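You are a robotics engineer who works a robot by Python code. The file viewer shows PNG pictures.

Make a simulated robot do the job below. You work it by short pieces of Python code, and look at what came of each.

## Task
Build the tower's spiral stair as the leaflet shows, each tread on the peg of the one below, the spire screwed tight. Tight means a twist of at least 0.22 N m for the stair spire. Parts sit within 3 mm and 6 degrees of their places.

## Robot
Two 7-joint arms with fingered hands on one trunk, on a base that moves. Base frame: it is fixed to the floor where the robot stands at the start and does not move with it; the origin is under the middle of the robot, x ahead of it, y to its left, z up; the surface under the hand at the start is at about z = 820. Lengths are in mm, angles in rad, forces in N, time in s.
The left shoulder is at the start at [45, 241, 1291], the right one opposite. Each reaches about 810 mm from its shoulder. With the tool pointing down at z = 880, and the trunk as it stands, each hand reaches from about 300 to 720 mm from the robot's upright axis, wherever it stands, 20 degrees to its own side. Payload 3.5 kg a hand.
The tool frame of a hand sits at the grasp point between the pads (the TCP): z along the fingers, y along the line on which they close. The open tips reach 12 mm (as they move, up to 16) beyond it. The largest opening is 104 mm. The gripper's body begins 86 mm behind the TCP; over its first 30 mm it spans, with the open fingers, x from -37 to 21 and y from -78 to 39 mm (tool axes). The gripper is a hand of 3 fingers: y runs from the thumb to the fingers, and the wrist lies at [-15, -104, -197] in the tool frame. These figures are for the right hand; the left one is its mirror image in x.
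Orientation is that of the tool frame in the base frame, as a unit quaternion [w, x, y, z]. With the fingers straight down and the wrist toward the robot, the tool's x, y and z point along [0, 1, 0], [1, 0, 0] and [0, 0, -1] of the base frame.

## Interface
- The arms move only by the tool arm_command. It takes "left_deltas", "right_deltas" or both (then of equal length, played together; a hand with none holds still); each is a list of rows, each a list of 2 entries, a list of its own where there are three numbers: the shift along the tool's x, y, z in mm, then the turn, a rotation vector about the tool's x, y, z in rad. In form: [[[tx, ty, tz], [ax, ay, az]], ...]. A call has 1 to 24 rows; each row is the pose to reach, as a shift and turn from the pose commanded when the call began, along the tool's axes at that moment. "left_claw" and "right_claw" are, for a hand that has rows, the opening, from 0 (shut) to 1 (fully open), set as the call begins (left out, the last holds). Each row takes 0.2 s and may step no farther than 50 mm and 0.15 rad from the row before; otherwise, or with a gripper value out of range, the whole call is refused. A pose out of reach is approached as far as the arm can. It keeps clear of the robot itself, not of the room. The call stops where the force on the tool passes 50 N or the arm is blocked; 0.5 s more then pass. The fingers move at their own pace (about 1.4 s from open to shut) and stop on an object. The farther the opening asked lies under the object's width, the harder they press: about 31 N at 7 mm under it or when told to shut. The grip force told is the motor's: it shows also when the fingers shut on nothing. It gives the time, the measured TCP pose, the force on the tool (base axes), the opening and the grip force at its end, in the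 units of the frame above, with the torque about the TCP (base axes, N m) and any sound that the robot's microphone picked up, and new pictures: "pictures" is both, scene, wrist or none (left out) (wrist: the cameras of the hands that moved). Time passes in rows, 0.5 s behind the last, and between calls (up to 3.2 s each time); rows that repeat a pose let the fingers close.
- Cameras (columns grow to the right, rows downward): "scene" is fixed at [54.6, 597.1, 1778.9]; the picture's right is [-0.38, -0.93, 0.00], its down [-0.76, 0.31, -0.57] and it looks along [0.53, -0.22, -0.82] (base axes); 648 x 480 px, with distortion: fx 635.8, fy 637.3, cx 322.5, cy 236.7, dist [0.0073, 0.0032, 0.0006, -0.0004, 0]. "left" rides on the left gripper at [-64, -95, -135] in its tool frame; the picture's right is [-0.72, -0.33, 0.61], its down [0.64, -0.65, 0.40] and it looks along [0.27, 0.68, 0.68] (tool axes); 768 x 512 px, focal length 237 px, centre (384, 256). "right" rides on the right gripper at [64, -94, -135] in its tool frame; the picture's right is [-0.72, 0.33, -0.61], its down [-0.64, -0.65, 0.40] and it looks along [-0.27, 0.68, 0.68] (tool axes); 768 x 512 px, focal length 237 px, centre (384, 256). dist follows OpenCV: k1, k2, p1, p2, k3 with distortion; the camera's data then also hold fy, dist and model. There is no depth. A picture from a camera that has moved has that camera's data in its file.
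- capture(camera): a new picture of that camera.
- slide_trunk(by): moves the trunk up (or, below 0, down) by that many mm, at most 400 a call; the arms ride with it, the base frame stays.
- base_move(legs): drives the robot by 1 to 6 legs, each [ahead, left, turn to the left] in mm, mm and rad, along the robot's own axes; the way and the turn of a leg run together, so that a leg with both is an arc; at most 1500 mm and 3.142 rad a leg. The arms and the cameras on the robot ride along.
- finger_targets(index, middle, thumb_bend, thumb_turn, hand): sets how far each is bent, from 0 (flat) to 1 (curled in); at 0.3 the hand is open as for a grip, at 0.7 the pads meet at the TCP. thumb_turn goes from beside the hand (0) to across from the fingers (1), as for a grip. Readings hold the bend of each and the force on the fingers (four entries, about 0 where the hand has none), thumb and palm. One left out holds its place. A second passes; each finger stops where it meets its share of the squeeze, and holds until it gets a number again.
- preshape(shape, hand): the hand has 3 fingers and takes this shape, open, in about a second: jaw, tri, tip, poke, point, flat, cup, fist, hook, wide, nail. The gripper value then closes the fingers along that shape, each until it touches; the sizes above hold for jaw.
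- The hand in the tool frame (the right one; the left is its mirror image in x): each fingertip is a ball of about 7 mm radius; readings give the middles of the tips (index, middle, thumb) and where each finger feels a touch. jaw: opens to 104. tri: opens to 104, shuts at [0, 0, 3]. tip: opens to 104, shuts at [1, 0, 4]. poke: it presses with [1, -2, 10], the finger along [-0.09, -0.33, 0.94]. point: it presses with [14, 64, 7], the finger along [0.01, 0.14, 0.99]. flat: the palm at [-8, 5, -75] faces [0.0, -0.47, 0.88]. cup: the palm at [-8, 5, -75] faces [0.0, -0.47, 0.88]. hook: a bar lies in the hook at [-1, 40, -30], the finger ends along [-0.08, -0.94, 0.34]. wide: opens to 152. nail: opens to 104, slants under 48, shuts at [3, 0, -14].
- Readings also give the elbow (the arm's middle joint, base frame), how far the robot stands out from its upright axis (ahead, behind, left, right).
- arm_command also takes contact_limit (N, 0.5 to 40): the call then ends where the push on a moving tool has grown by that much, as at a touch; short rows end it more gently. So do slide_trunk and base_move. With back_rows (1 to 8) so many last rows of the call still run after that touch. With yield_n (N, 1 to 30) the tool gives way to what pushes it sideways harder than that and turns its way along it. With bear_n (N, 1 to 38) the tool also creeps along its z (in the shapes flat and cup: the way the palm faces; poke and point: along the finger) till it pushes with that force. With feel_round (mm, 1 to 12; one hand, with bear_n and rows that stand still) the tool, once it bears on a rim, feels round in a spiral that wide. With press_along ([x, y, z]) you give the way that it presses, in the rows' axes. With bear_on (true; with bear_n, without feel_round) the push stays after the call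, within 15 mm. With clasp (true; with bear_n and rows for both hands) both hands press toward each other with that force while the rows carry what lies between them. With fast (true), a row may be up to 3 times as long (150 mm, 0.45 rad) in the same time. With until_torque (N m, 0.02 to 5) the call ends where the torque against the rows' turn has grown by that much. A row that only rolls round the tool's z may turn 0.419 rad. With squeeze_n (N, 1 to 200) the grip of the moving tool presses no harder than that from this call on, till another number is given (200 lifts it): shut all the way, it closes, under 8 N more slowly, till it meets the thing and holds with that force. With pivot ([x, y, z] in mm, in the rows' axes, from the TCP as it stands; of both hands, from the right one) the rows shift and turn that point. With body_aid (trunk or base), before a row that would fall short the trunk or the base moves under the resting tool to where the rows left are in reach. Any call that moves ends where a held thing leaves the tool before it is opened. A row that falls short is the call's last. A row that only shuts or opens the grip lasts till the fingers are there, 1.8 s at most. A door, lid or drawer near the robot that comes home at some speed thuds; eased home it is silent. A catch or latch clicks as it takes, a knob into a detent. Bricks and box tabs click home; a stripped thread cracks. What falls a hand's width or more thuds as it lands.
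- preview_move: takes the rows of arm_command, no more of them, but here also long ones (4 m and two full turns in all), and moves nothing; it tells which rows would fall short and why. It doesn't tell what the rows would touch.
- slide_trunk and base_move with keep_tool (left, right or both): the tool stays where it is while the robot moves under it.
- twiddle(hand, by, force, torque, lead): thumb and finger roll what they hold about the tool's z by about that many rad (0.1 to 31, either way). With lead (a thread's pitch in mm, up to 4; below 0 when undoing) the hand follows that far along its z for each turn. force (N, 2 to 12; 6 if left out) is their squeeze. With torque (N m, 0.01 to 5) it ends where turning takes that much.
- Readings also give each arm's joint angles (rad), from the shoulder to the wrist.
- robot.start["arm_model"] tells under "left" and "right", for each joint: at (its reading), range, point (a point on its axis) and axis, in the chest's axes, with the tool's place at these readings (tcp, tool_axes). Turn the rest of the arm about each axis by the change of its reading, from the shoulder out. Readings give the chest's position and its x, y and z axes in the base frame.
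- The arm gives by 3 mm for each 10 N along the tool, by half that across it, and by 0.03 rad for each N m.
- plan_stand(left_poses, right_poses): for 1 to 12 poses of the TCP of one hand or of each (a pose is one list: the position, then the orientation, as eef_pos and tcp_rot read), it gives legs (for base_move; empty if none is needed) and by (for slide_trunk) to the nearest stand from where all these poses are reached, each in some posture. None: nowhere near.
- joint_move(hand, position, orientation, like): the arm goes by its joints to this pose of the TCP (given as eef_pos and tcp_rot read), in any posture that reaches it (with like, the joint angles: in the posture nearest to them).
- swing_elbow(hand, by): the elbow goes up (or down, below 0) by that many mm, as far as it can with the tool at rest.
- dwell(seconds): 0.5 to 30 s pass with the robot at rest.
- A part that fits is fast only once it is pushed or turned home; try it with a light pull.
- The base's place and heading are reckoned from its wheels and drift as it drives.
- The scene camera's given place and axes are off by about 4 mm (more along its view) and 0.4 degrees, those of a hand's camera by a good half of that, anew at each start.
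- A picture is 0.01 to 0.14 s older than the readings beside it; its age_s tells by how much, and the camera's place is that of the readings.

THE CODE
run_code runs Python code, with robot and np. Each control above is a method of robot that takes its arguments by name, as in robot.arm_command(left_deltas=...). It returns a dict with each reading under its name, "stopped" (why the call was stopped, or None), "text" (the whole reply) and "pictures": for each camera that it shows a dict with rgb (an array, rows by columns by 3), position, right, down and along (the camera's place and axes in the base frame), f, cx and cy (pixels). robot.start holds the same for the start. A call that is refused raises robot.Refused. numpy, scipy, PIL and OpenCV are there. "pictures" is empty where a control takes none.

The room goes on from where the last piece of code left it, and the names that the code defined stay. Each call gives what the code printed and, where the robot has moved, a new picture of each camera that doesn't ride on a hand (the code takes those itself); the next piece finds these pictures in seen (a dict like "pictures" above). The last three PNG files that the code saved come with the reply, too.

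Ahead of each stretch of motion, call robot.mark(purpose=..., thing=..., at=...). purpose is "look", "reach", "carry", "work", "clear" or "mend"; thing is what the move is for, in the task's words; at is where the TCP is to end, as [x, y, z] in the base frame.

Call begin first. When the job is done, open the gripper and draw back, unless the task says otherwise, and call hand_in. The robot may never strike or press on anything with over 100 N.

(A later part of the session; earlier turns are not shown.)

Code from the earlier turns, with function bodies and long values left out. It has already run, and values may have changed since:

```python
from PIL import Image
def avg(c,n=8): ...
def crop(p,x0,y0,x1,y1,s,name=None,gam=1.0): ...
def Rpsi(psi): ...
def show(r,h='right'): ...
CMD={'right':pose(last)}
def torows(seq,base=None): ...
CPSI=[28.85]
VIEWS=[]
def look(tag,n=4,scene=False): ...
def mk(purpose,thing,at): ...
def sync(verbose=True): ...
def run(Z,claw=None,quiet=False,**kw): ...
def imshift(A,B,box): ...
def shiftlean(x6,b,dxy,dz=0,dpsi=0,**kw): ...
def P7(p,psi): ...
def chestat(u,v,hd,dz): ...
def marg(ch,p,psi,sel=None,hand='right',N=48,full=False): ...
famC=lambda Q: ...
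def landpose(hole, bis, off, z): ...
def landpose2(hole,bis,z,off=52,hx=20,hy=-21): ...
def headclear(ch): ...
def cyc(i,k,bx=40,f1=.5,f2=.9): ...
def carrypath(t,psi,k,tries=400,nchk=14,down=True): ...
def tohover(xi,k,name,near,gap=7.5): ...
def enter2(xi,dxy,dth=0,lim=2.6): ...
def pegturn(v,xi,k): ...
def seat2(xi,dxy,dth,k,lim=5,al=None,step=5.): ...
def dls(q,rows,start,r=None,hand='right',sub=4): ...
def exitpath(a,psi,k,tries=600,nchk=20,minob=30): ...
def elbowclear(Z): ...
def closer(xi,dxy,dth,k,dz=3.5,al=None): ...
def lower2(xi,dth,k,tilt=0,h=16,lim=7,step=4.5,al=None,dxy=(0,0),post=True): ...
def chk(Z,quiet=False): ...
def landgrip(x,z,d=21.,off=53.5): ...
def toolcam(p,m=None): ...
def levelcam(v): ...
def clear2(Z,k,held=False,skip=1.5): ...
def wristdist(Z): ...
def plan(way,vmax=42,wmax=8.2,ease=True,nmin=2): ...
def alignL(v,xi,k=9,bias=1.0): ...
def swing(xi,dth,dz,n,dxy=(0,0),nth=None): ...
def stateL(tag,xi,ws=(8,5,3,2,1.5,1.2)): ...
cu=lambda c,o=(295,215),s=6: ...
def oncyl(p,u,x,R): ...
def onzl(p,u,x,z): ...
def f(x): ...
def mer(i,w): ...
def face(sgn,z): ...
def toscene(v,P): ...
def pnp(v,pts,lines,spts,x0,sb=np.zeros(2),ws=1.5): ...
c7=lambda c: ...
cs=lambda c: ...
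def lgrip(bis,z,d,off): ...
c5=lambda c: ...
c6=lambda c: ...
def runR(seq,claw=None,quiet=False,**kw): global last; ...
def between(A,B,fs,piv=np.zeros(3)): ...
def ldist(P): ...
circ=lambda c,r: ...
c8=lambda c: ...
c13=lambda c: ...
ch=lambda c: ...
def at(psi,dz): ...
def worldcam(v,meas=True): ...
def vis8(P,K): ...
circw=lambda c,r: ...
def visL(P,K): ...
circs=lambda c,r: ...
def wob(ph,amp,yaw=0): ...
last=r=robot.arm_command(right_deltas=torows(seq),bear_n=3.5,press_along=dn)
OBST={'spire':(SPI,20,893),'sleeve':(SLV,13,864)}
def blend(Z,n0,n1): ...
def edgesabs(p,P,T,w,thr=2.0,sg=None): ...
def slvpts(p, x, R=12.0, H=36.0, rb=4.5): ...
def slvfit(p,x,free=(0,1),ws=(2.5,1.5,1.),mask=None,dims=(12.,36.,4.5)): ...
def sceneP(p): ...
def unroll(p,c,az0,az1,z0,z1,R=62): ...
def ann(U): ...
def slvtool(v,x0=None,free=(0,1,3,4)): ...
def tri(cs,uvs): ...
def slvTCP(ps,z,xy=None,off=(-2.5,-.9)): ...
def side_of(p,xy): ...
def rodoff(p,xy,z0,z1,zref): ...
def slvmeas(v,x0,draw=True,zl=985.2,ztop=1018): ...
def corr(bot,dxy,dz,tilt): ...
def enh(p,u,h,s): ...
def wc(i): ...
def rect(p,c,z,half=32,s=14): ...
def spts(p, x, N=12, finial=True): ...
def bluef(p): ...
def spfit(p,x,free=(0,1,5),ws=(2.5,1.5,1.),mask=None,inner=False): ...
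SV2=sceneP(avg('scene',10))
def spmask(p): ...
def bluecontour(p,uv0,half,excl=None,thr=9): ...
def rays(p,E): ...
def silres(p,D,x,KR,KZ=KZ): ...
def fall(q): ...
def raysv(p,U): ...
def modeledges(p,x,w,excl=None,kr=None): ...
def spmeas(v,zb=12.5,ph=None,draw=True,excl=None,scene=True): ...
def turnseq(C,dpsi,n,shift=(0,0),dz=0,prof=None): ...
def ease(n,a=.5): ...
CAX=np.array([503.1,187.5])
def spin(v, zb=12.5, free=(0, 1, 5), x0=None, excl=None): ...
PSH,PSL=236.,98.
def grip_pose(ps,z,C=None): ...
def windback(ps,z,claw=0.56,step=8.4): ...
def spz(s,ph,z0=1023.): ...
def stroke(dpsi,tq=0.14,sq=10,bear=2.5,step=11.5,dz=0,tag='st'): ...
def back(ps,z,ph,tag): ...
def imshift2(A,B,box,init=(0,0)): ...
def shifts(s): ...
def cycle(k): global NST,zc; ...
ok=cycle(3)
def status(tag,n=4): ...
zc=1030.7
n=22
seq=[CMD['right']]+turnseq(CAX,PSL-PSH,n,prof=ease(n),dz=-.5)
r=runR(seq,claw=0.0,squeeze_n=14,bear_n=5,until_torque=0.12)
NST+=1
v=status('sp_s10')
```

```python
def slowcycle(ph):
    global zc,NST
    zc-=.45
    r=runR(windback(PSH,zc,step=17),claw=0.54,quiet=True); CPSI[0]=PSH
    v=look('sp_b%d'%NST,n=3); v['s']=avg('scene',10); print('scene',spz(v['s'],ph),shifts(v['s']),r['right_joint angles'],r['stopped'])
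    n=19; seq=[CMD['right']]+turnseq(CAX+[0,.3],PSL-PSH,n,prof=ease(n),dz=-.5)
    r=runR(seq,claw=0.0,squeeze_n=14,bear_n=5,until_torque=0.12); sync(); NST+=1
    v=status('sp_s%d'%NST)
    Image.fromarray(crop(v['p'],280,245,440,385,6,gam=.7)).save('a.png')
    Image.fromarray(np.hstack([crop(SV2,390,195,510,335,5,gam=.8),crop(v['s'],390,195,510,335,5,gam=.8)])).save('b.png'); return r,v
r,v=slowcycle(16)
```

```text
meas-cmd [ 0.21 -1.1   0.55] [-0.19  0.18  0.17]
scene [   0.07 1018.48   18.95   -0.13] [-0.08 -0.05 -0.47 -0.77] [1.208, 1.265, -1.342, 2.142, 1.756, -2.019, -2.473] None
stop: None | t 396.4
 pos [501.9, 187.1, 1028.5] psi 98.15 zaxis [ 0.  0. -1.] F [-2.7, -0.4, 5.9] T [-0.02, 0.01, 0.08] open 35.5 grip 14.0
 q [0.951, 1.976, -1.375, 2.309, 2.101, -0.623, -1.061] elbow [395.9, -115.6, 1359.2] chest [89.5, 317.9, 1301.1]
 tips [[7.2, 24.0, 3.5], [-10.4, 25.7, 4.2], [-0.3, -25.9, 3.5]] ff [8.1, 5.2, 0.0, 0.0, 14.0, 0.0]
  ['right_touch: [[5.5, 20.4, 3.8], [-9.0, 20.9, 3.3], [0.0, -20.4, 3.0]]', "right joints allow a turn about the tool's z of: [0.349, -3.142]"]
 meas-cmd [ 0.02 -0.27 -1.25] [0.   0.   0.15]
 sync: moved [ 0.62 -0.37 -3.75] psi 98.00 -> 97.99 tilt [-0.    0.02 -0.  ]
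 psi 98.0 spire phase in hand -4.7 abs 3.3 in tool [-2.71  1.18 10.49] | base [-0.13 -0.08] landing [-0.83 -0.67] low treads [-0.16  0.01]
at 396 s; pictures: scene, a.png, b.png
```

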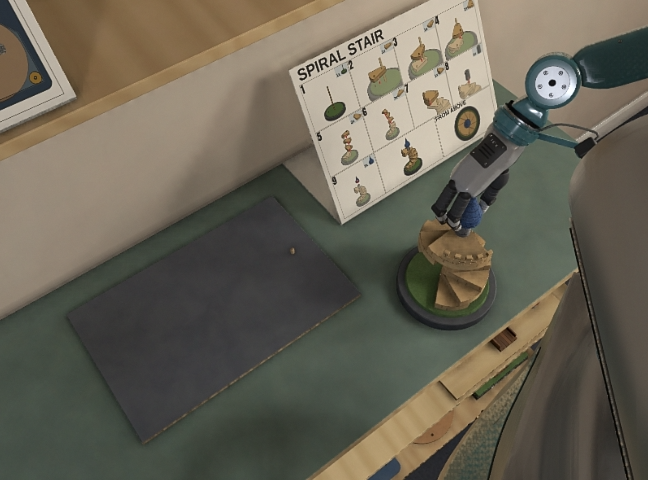

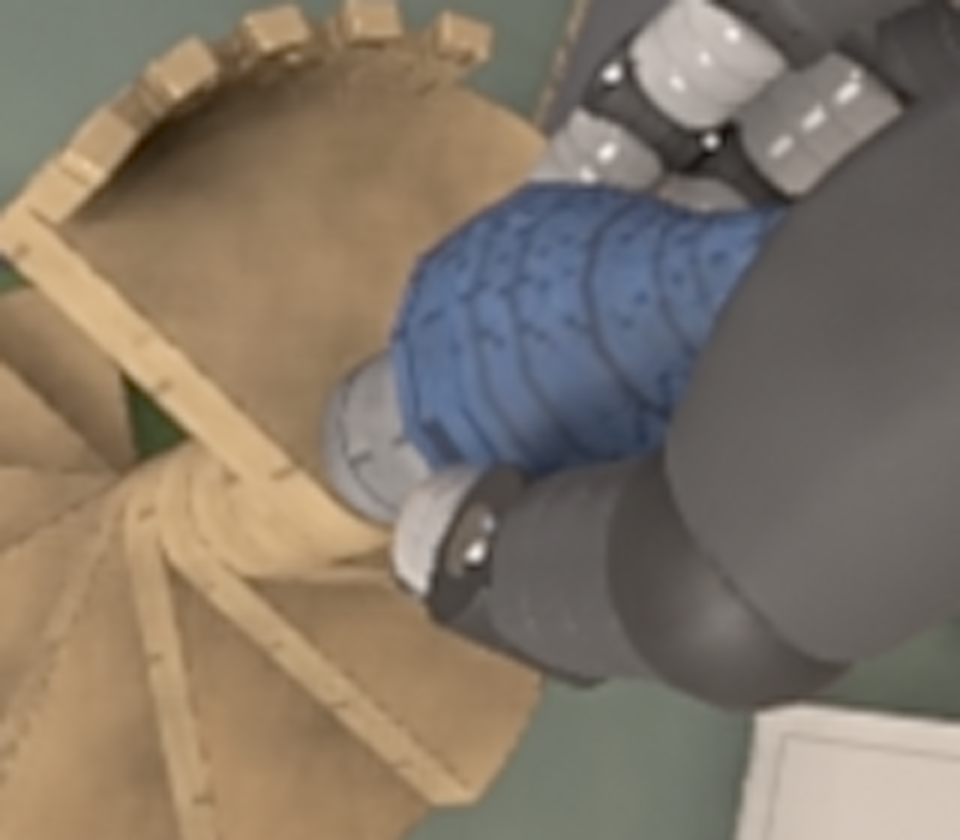

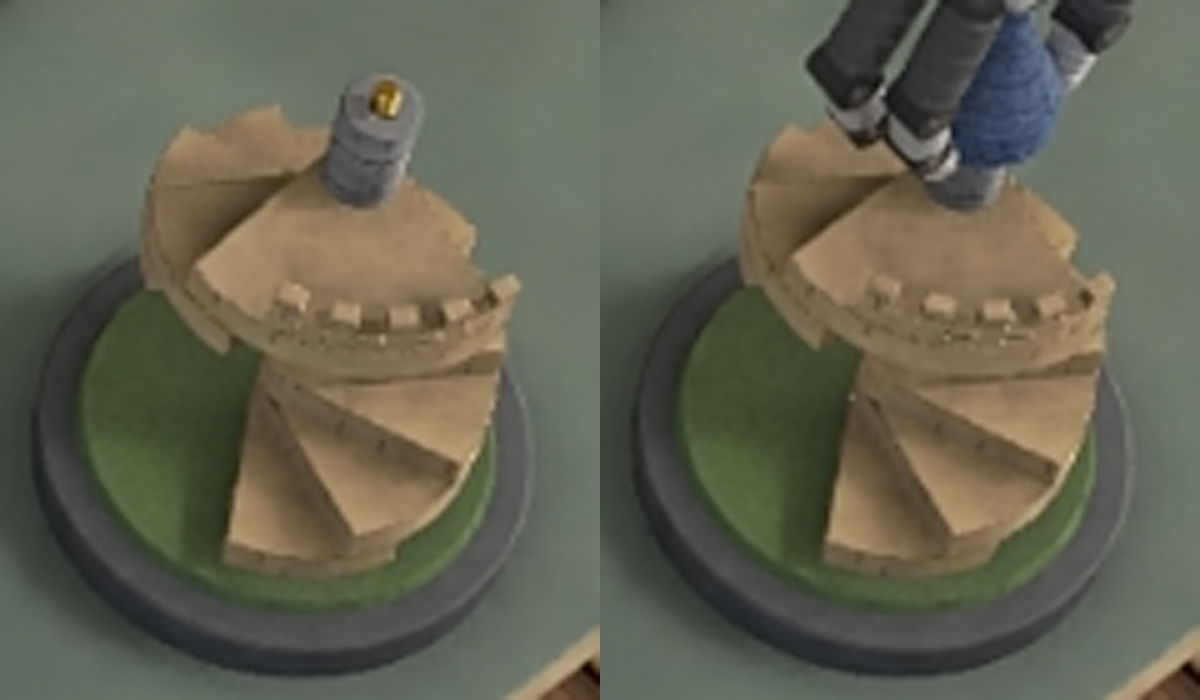

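```python
CAX=np.array([502.5,187.5])
r,v=slowcycle(4)
```

```text
meas-cmd [ 0.41 -0.3   0.6 ] [0.14 0.08 0.17]
scene [   0.07 1018.      3.     -0.11] [-0.15 -0.05 -0.9  -0.73] [1.211, 1.271, -1.34, 2.154, 1.758, -2.014, -2.468] None
stop: stopped in row 7 (right hand): the torque grew by the amount asked; the commanded pose is now the measured one | t 404.5
 pos [503.6, 187.3, 1029.4] psi -154.68 zaxis [ 0. -0. -1.] F [-0.6, 2.1, 0.7] T [0.01, 0.02, 0.02] open 36.0 grip 14.3
 q [1.162, 1.368, -1.288, 2.047, 1.929, -1.831, -2.164] elbow [512.2, -22.8, 1263.4] chest [88.3, 317.3, 1299.5]
 tips [[6.8, 25.6, 4.5], [-11.9, 24.0, 3.5], [1.2, -24.8, 2.3]] ff [8.4, 4.4, 0.0, 0.1, 12.5, 0.0]
  ['right_touch: [[6.6, 19.8, 4.1], [-8.5, 21.6, 3.8], [1.0, -20.5, 2.4]]', "right joints allow a turn about the tool's z of: [2.094, -1.396]", 'stopped in row 7 (right hand): the torque grew by the amount asked; the commanded pose is now the measured one']
 sync: moved [ 2.14 -0.54 -0.3 ] psi 98.00 -> 204.98 tilt [ 0.02 -0.05  0.  ]
 meas-cmd [0.18 0.47 0.4 ] [-0.02  0.05  0.34]
 sync: moved [0. 0. 0.] psi 204.98 -> 204.98 tilt [ 0.02 -0.05  0.  ]
 psi 205.0 spire phase in hand 13.7 abs 8.6 in tool [-0.62  1.2  10.5 ] | base [-0.22 -0.04] landing [-1.18 -0.7 ] low treads [-0.28  0.12]
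at 404 s; pictures: scene, a.png, b.png
```

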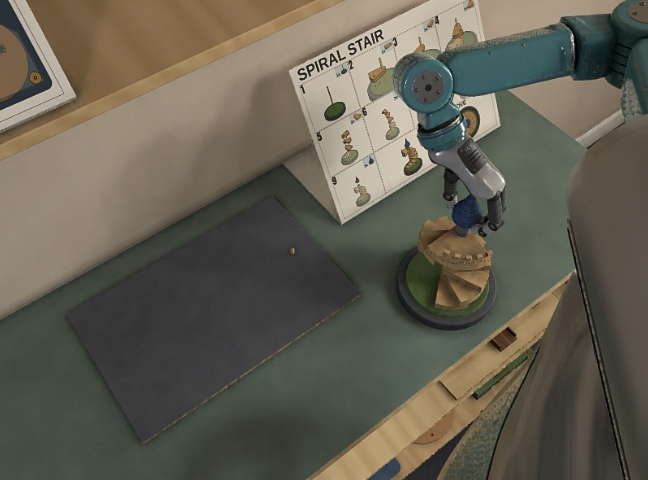

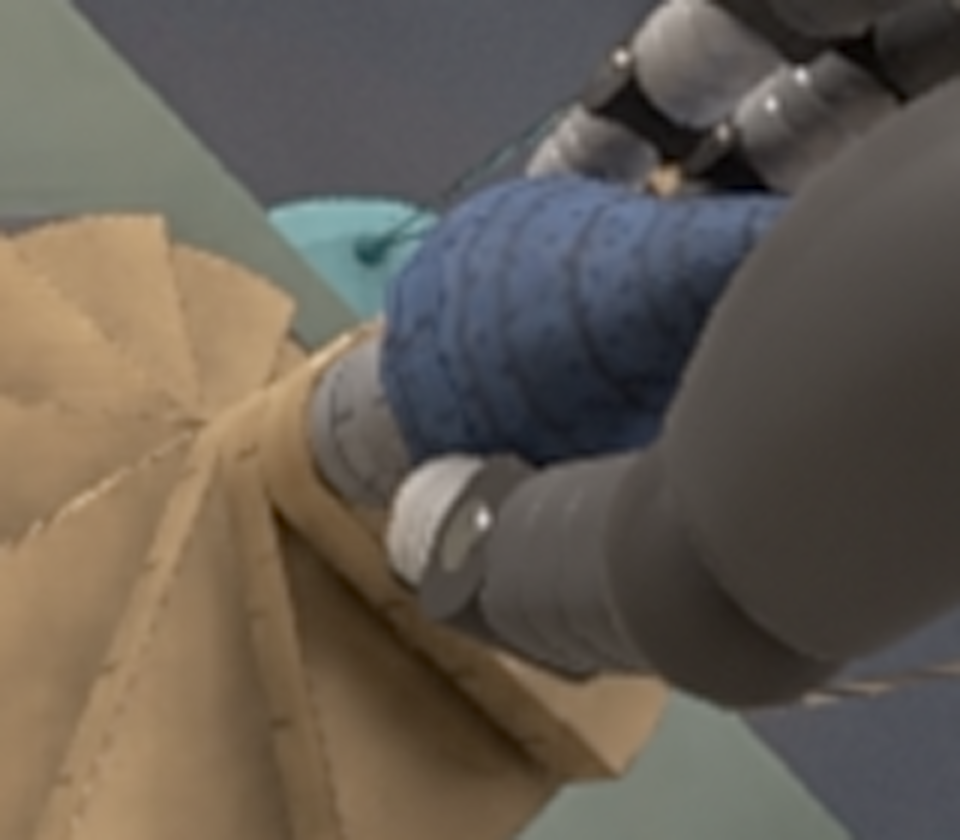

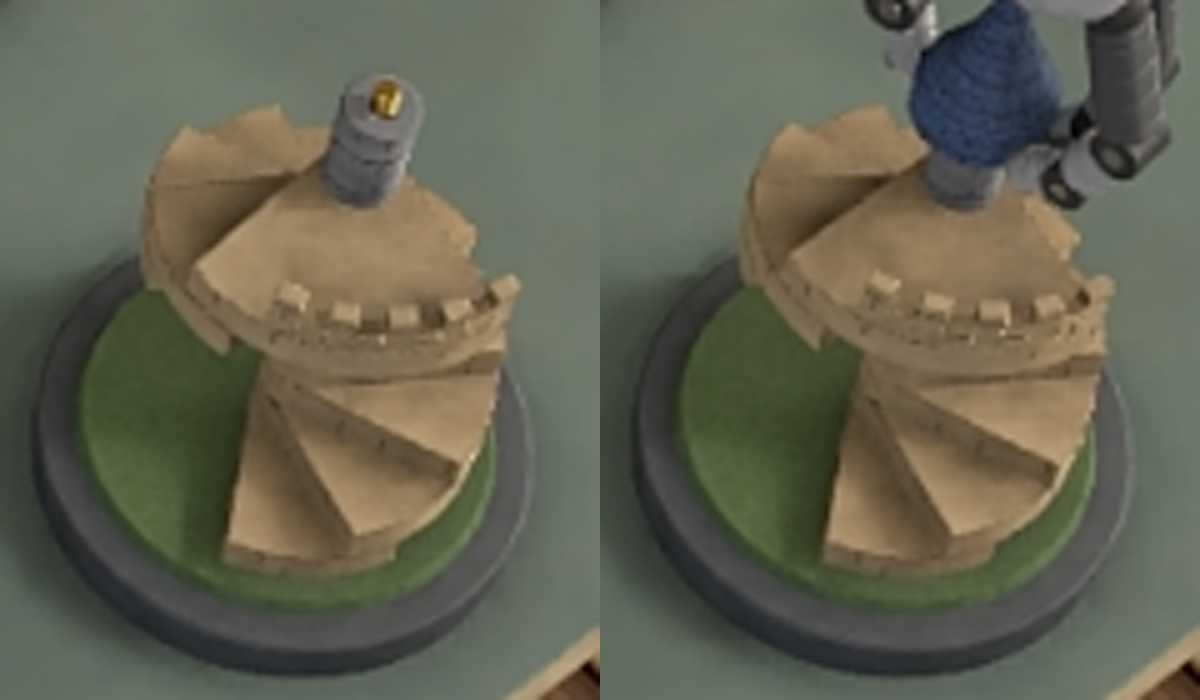

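```python
TLOG=[]
def tighten(dpsi,step,tq,sq=28,bear=12,pre=0,shift=(0,0)):
    n=int(round(abs(dpsi)/step)); seq=[CMD['right']]*pre+turnseq(CAX,dpsi,n,shift=shift)
    kw=dict(claw=0.0,squeeze_n=sq) if pre else {}
    r=runR(seq,bear_n=bear,until_torque=tq,**kw); sync(); v=status('tight%d'%len(TLOG)); TLOG.append((CPSI[0],r['right_ft_torque'],r['right_wrist_force'])); return r,v
mk('work','spire',CMD['right'][0])
r,v=tighten(-22,2,0.28,pre=4,shift=(-.1,.3))
Image.fromarray(crop(v['p'],280,245,440,385,6,gam=.7)).save('a.png')
```

```text
stop: None | t 407.9
 pos [502.0, 187.4, 1027.9] psi -176.92 zaxis [ 0.  0. -1.] F [1.6, 1.2, 13.2] T [-0.03, 0.01, 0.16] open 31.8 grip 27.9
 q [1.119, 1.47, -1.269, 2.016, 2.028, -1.648, -1.969] elbow [496.3, -43.7, 1277.1] chest [88.3, 317.3, 1298.8]
 tips [[7.3, 24.2, 3.7], [-11.0, 22.7, 2.9], [-0.5, -25.1, 3.0]] ff [18.3, 8.4, 0.0, 0.0, 28.7, 0.0]
  ['right_touch: [[7.3, 19.9, 4.4], [-7.7, 20.5, 3.6], [0.2, -20.2, 2.2]]', "right joints allow a turn about the tool's z of: [1.745, -1.745]"]
 meas-cmd [-1.12  0.55 -1.1 ] [ 0.   -0.1   0.09]
 sync: moved [-0.12 -0.02 -5.  ] psi 182.98 -> 182.96 tilt [ 0.03 -0.08  0.  ]
 psi 183.0 spire phase in hand 0.0 abs 3.0 in tool [-0.89  1.96 10.49] | base [-0.21 -0.05] landing [-1.52 -0.62] low treads [-0.24  0.13]
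at 408 s; pictures: scene, a.png
```

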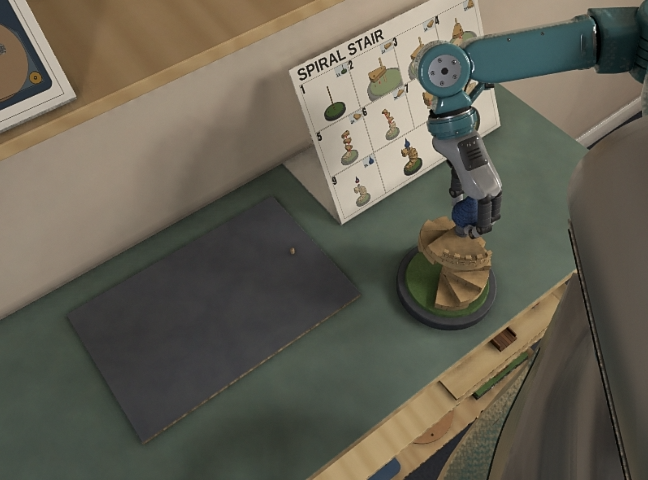

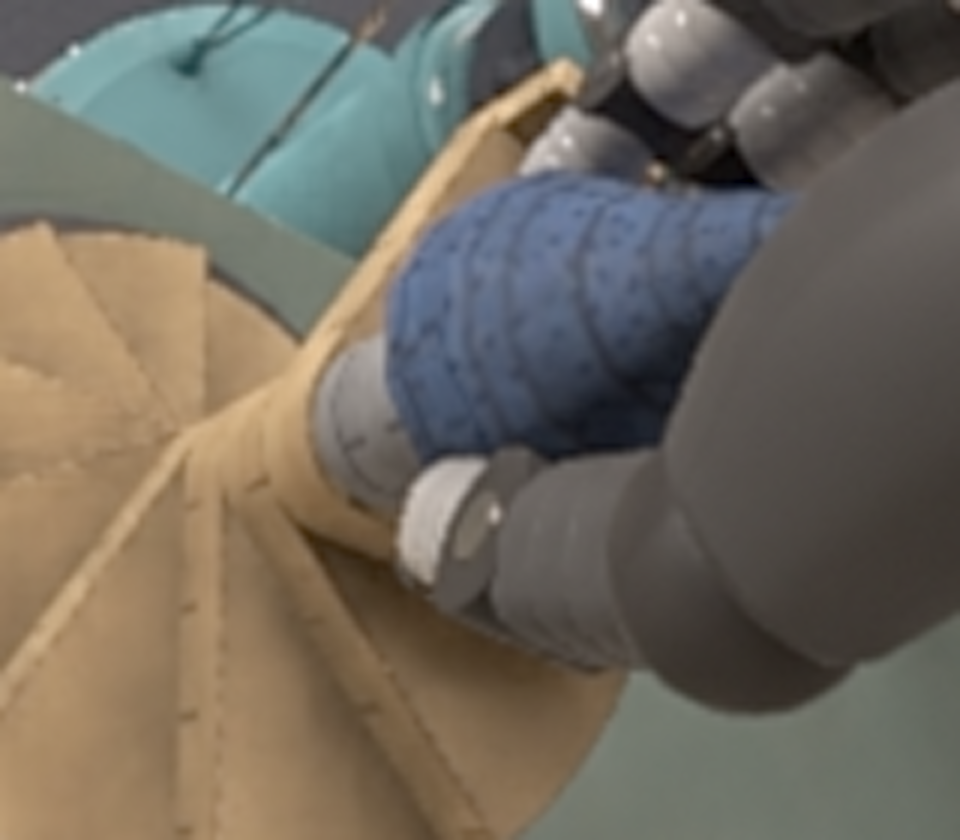

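```python
r,v=tighten(-30,2,0.15,shift=(0,.2))
Image.fromarray(crop(v['p'],280,245,440,385,6,gam=.7)).save('a.png')
Image.fromarray(np.hstack([crop(SV2,390,195,510,335,5,gam=.8),crop(v['s'],390,195,510,335,5,gam=.8)])).save('b.png')
```

```text
stop: None | t 411.3
 pos [501.8, 187.3, 1027.9] psi 153.34 zaxis [ 0.   -0.01 -1.  ] F [0.9, -0.9, 10.5] T [0.03, 0.05, 0.24] open 31.1 grip 28.3
 q [1.061, 1.641, -1.276, 2.054, 2.135, -1.342, -1.705] elbow [462.0, -78.5, 1301.5] chest [88.5, 317.1, 1298.7]
 tips [[5.7, 23.8, 4.0], [-11.7, 22.1, 4.1], [-0.5, -25.1, 3.0]] ff [18.5, 11.0, 0.0, 0.0, 28.2, 0.0]
  ['right_touch: [[4.7, 19.8, 3.8], [-7.5, 20.1, 4.4], [1.0, -19.9, 3.1]]', "right joints allow a turn about the tool's z of: [1.222, -2.269]"]
 meas-cmd [-0.9   0.45  3.9 ] [-0.28 -0.09  0.38]
 sync: moved [-0.12 -0.35  0.  ] psi 152.96 -> 152.98 tilt [-0.01 -0.08  0.  ]
 psi 153.0 spire phase in hand -14.4 abs 18.6 in tool [-0.95  1.74 10.49] | base [-0.23 -0.03] landing [-1.61 -0.48] low treads [-0.27  0.17]
at 411 s; pictures: scene, a.png, b.png
```

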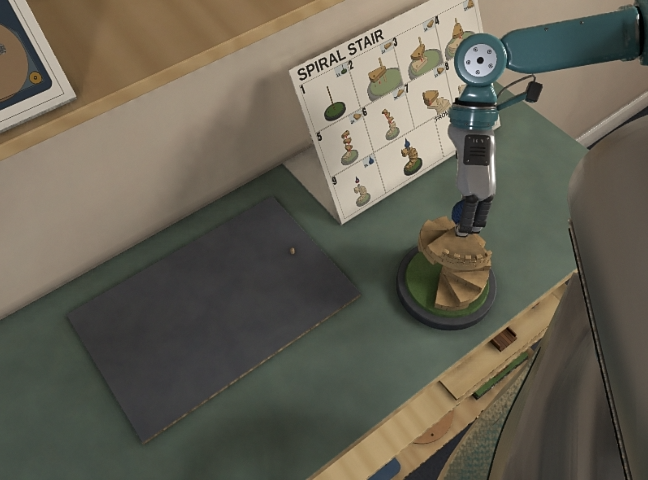

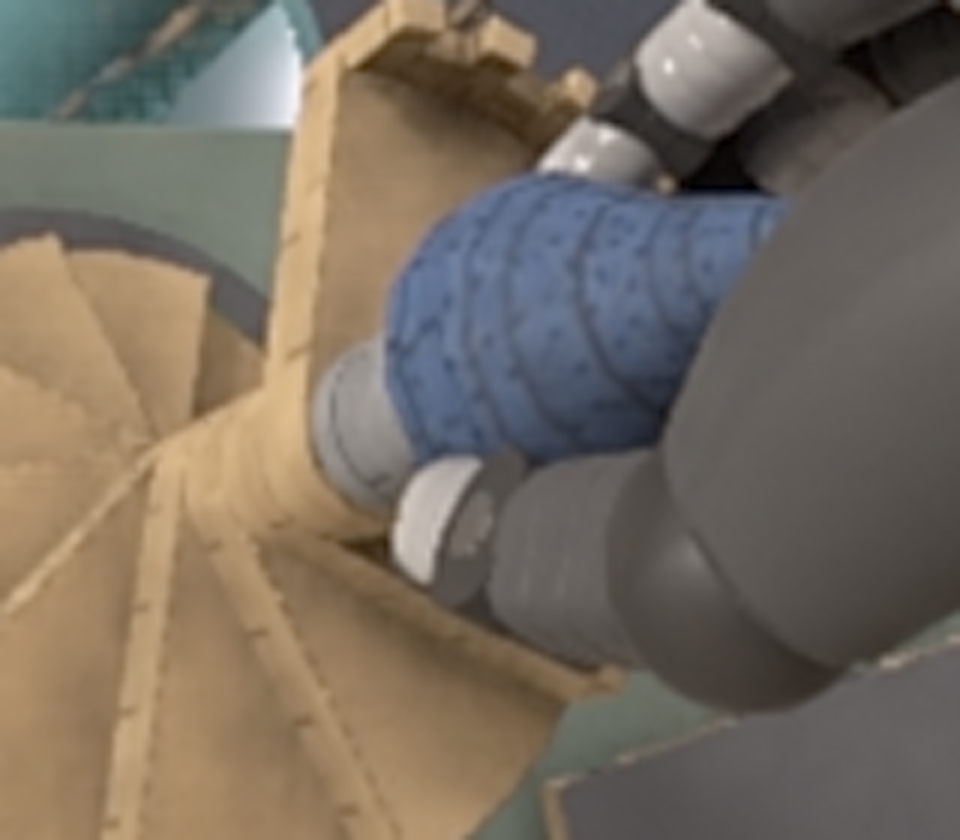

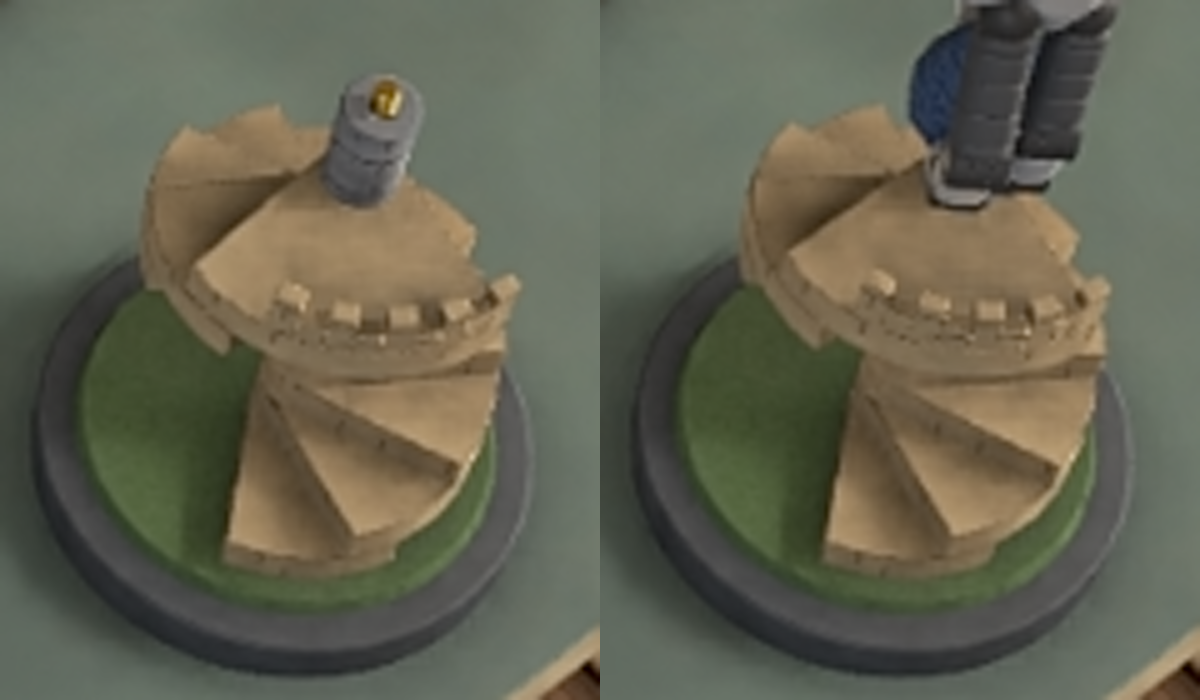

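```python
r,v=tighten(-24,2,0.12)
Image.fromarray(crop(v['p'],280,245,440,385,6,gam=.7)).save('a.png')
Image.fromarray(np.hstack([crop(SV2,390,195,510,335,5,gam=.8),crop(v['s'],390,195,510,335,5,gam=.8)])).save('b.png')
print(TLOG)
```

```text
stop: None | t 414.0
 pos [501.2, 187.3, 1028.1] psi 129.77 zaxis [ 0. -0. -1.] F [0.0, -1.6, 12.1] T [0.07, 0.01, 0.25] open 30.9 grip 28.1
 q [1.025, 1.791, -1.319, 2.138, 2.183, -1.051, -1.489] elbow [434.8, -99.7, 1325.8] chest [88.0, 316.9, 1298.8]
 tips [[5.7, 23.8, 4.0], [-11.7, 22.1, 4.1], [-0.4, -25.3, 2.8]] ff [18.7, 10.9, 0.0, 0.0, 29.5, 0.1]
  ['right_touch: [[5.2, 19.7, 4.0], [-8.3, 19.6, 4.2], [0.3, -20.3, 3.2]]', "right joints allow a turn about the tool's z of: [0.873, -2.618]"]
 meas-cmd [-0.97  0.75  4.1 ] [ 0.01 -0.18  0.79]
 sync: moved [-0.    0.36 -1.  ] psi 128.98 -> 128.98 tilt [-0.05 -0.08  0.  ]
 psi 129.0 spire phase in hand 14.9 abs 23.8 in tool [-1.45  1.72 10.5 ] | base [-0.23 -0.04] landing [-1.7  -0.39] low treads [-0.27  0.15]
[(np.float64(182.96157233983692), [-0.03, 0.01, 0.16], [1.6, 1.2, 13.2]), (np.float64(152.980143088677), [0.03, 0.05, 0.24], [0.9, -0.9, 10.5]), (np.float64(128.97595168916664), [0.07, 0.01, 0.25], [0.0, -1.6, 12.1])]
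at 414 s; pictures: scene, a.png, b.png
```

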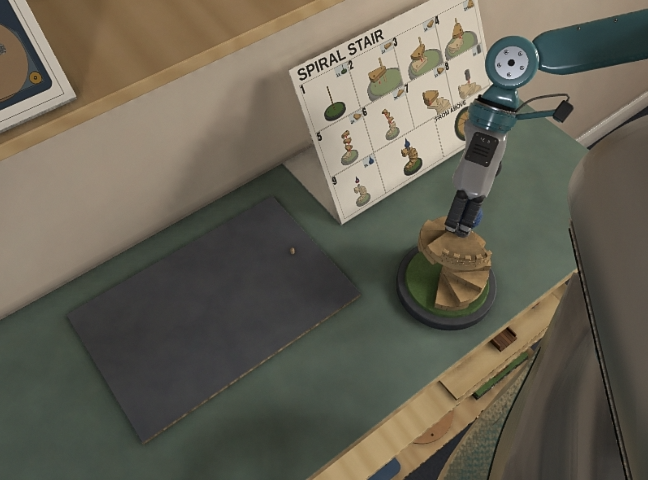

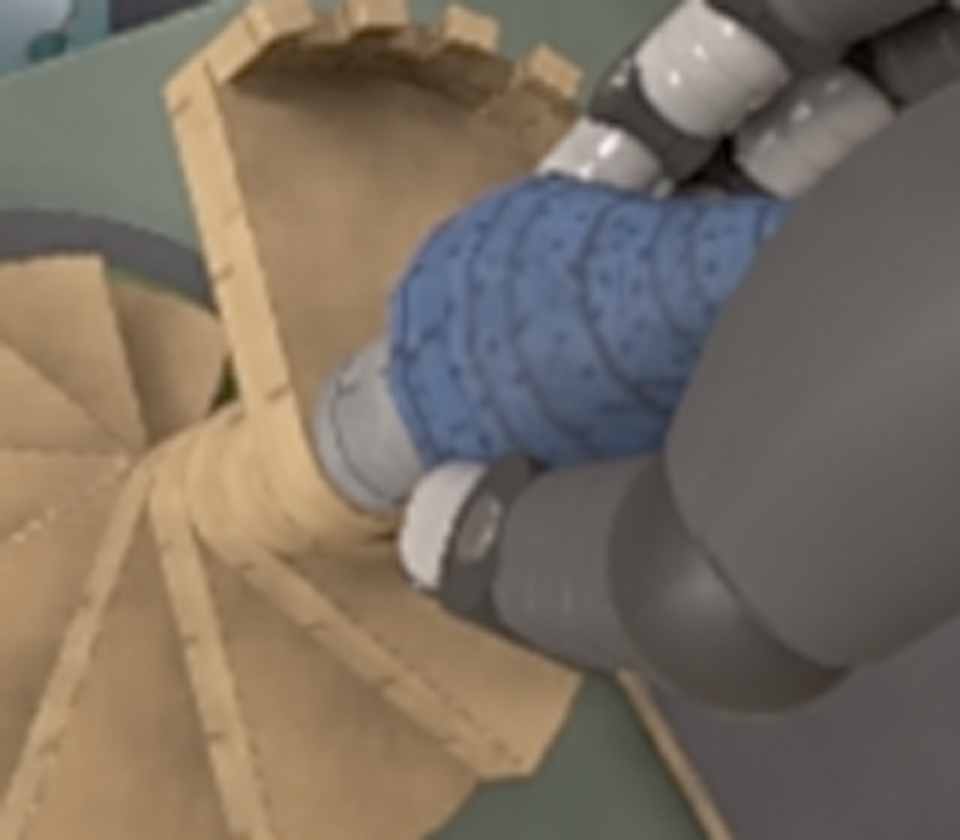

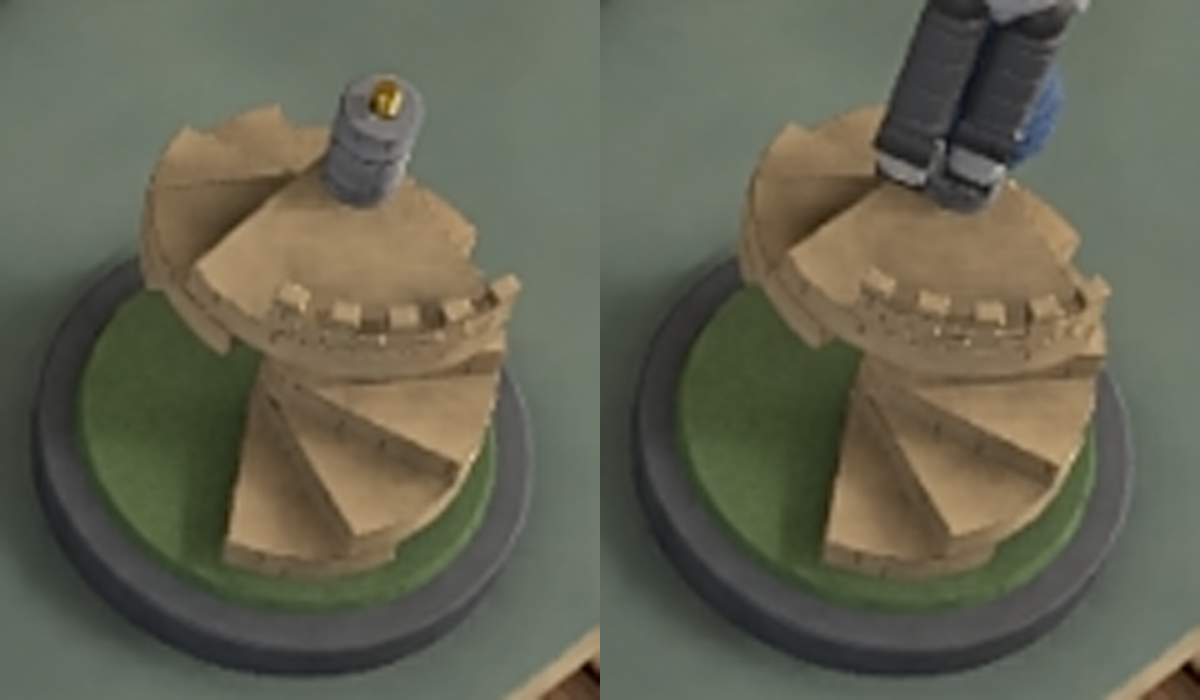

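```python
r,v=tighten(-24,2,0.11,shift=(0,-.15))
Image.fromarray(crop(v['p'],280,245,440,385,6,gam=.7)).save('a.png')
Image.fromarray(np.hstack([crop(SV2,390,195,510,335,5,gam=.8),crop(v['s'],390,195,510,335,5,gam=.8)])).save('b.png')
print(TLOG)
```

```text
stop: None | t 416.9
 pos [501.5, 187.5, 1027.6] psi 105.40 zaxis [ 0.  0. -1.] F [0.9, -2.8, 13.1] T [-0.07, 0.02, 0.33] open 30.8 grip 27.9
 q [0.977, 1.936, -1.368, 2.262, 2.145, -0.726, -1.189] elbow [401.4, -112.1, 1352.0] chest [88.4, 317.0, 1298.8]
 tips [[5.9, 23.4, 4.1], [-12.3, 23.6, 4.1], [-0.4, -25.3, 2.8]] ff [20.6, 8.5, 0.0, 0.0, 29.9, 0.0]
  ['right_touch: [[6.1, 19.9, 3.8], [-9.5, 18.7, 4.0], [-0.1, -19.9, 4.0]]', "right joints allow a turn about the tool's z of: [0.349, -3.142]"]
 meas-cmd [-0.4   0.53  4.6 ] [0.08 0.05 0.43]
 sync: moved [ 0.27 -0.13  0.  ] psi 104.98 -> 104.97 tilt [-0.08 -0.04  0.  ]
 psi 105.0 spire phase in hand -10.6 abs 4.4 in tool [-1.33  1.82 10.5 ] | base [-0.24 -0.03] landing [-2.02 -0.59] low treads [-0.28  0.18]
[(np.float64(182.96157233983692), [-0.03, 0.01, 0.16], [1.6, 1.2, 13.2]), (np.float64(152.980143088677), [0.03, 0.05, 0.24], [0.9, -0.9, 10.5]), (np.float64(128.97595168916664), [0.07, 0.01, 0.25], [0.0, -1.6, 12.1]), (np.float64(104.96953648192951), [-0.07, 0.02, 0.33], [0.9, -2.8, 13.1])]
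at 417 s; pictures: scene, a.png, b.png
```

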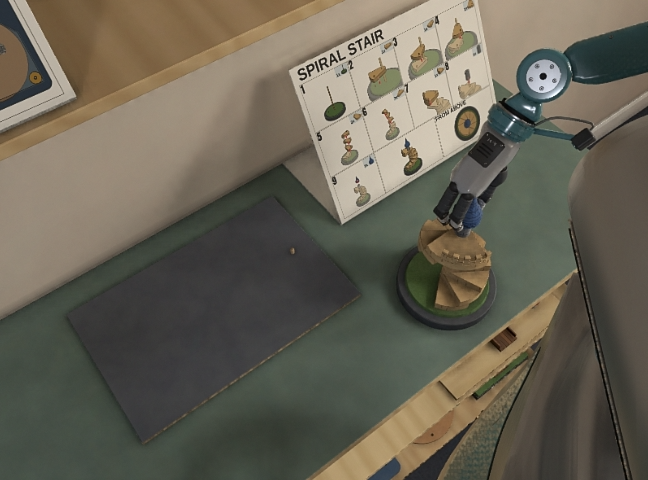

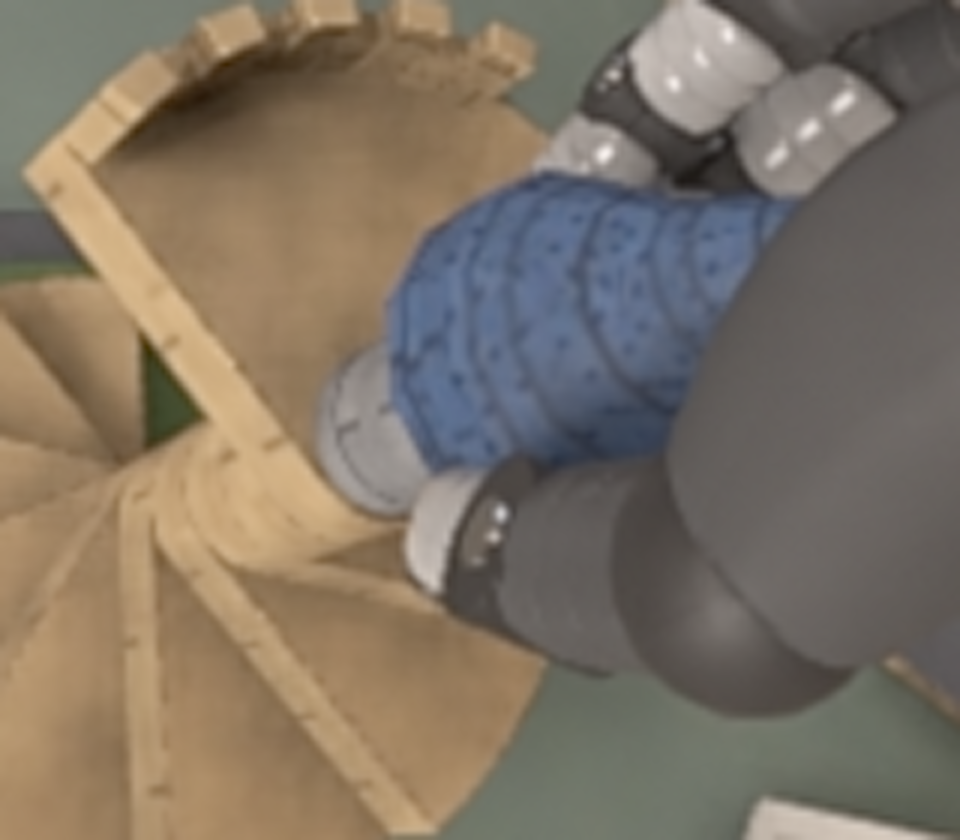

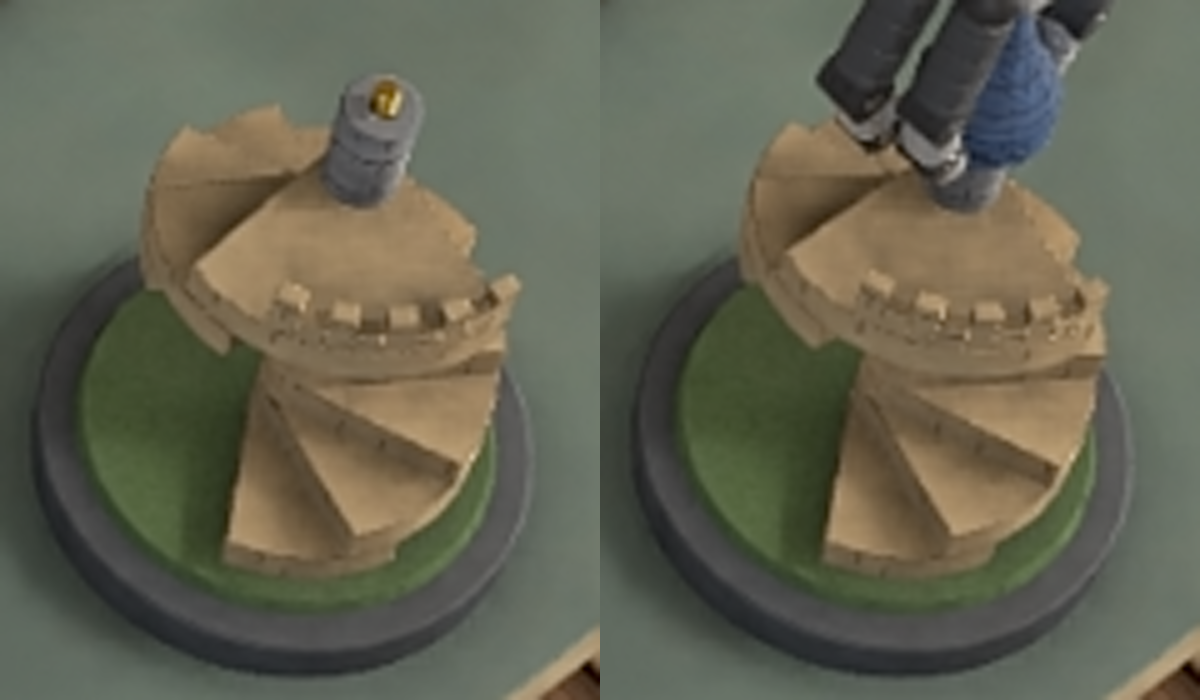

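```python
P,R=CMD['right']; ps0=CPSI[0]; g=np.array([P[0],P[1],1028.5]); tE=np.array([470,35,1105.])
Z=plan([(g+[0,0,25],ps0),(g+[0,0,66],ps0),(g+[-3,-22,90],ps0+1),(np.array([484,100,1118.]),ps0+4),(tE,ps0+6)],vmax=36)
print(Z.round()); print(wristdist(Z).round())
OBST['spire']=(np.r_[CAX,0],6,1089); D,Zf=clear2(Z,10,False,skip=0); print({n_:int(q.min()) for n_,q in D.items()},D['spire'].round())
seq=[(P+[0,0,2.5],R),(P+[0,0,4.8],R),(P+[0,0,5.2],R),(P+[0,0,6],R)]
pv=robot.preview_move(right_deltas=torows(seq+[(z[:3],Rpsi(z[3])) for z in Z]))['text']; print(pv[:200])
assert pv.startswith('every') and D['shelf'].min()>30 and D['stair'].min()>10
mk('clear','spire',tE)
r=runR(seq,claw=0.66)
assert r['right_opening']>55
r=run(Z)
v=look('final',n=8); SF=sceneP(avg('scene',16)); print(shifts(SF))
Image.fromarray(np.clip(v['p']['rgb'],0,255).astype(np.uint8)).save('a.png')
Image.fromarray(crop(SF,385,170,515,340,7,gam=.8)).save('b.png')
```

```text
[[ 502.  187. 1043.  105.]
 [ 502.  187. 1079.  105.]
 [ 501.  177. 1112.  105.]
 [ 495.  144. 1118.  107.]
 [ 486.  109. 1118.  109.]
 [ 478.   74. 1115.  110.]
 [ 472.   47. 1108.  111.]
 [ 470.   35. 1105.  111.]]
[293. 288. 289. 295. 303. 314. 325. 330.]
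{'rod': 26, 'stair': 27, 'sleeve': 24, 'dowel': 286, 'spire': 1, 'shelf': 128, 'leaf': 276} [ 1.  9. 19. 25. 22. 21. 22. 17. 16. 18. 21. 28. 37. 47. 58. 67. 73. 80. 86. 90. 93.]
every row is in reach
right fingertips at the last pose, as now bent (base frame): [[456.0, 55.0, 1101.0], [473.0, 61.0, 1101.0], [480.0, 12.0, 1102.0]]
stop: None | t 418.2
 pos [501.8, 187.6, 1028.5] psi 104.82 zaxis [ 0.  0. -1.] F [-1.0, 0.4, 0.6] T [0.02, 0.01, 0.01] open 66.4 grip 0.2
 q [0.977, 1.943, -1.365, 2.269, 2.147, -0.723, -1.176] elbow [399.8, -116.1, 1352.8] chest [88.9, 317.2, 1299.7]
 tips [[5.3, 41.5, 3.6], [-11.1, 41.3, 3.8], [-0.2, -42.0, 3.1]] ff [0.0, 0.1, 0.0, 0.1, 0.0, 0.1]
  ["right joints allow a turn about the tool's z of: [0.349, -3.142]"]
 meas-cmd [-0.37  0.77 -0.5 ] [ 0.08  0.04 -0.15]
stop: None | t 420.3
 pos [468.4, 34.7, 1106.0] psi 110.98 zaxis [ 0. -0. -1.] F [0.5, -0.4, -1.4] T [0.03, 0.04, 0.0] open 67.7 grip 0.0
 q [1.243, 2.396, -1.464, 2.136, 2.403, -1.299, -1.695] elbow [265.8, -146.7, 1378.3] chest [88.7, 317.2, 1299.7]
 tips [[5.3, 41.5, 3.6], [-11.1, 41.3, 3.8], [-0.4, -42.7, 2.6]] ff [0.1, 0.0, 0.0, 0.0, 0.1, 0.0]
  ["right joints allow a turn about the tool's z of: [0.349, -2.269]"]
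 meas-cmd [-1.6 -0.3  1. ] [-0.11 -0.02  0.01]
[-0.26 -0.02 -2.04 -0.36]
at 420 s; pictures: scene, a.png, b.png
```

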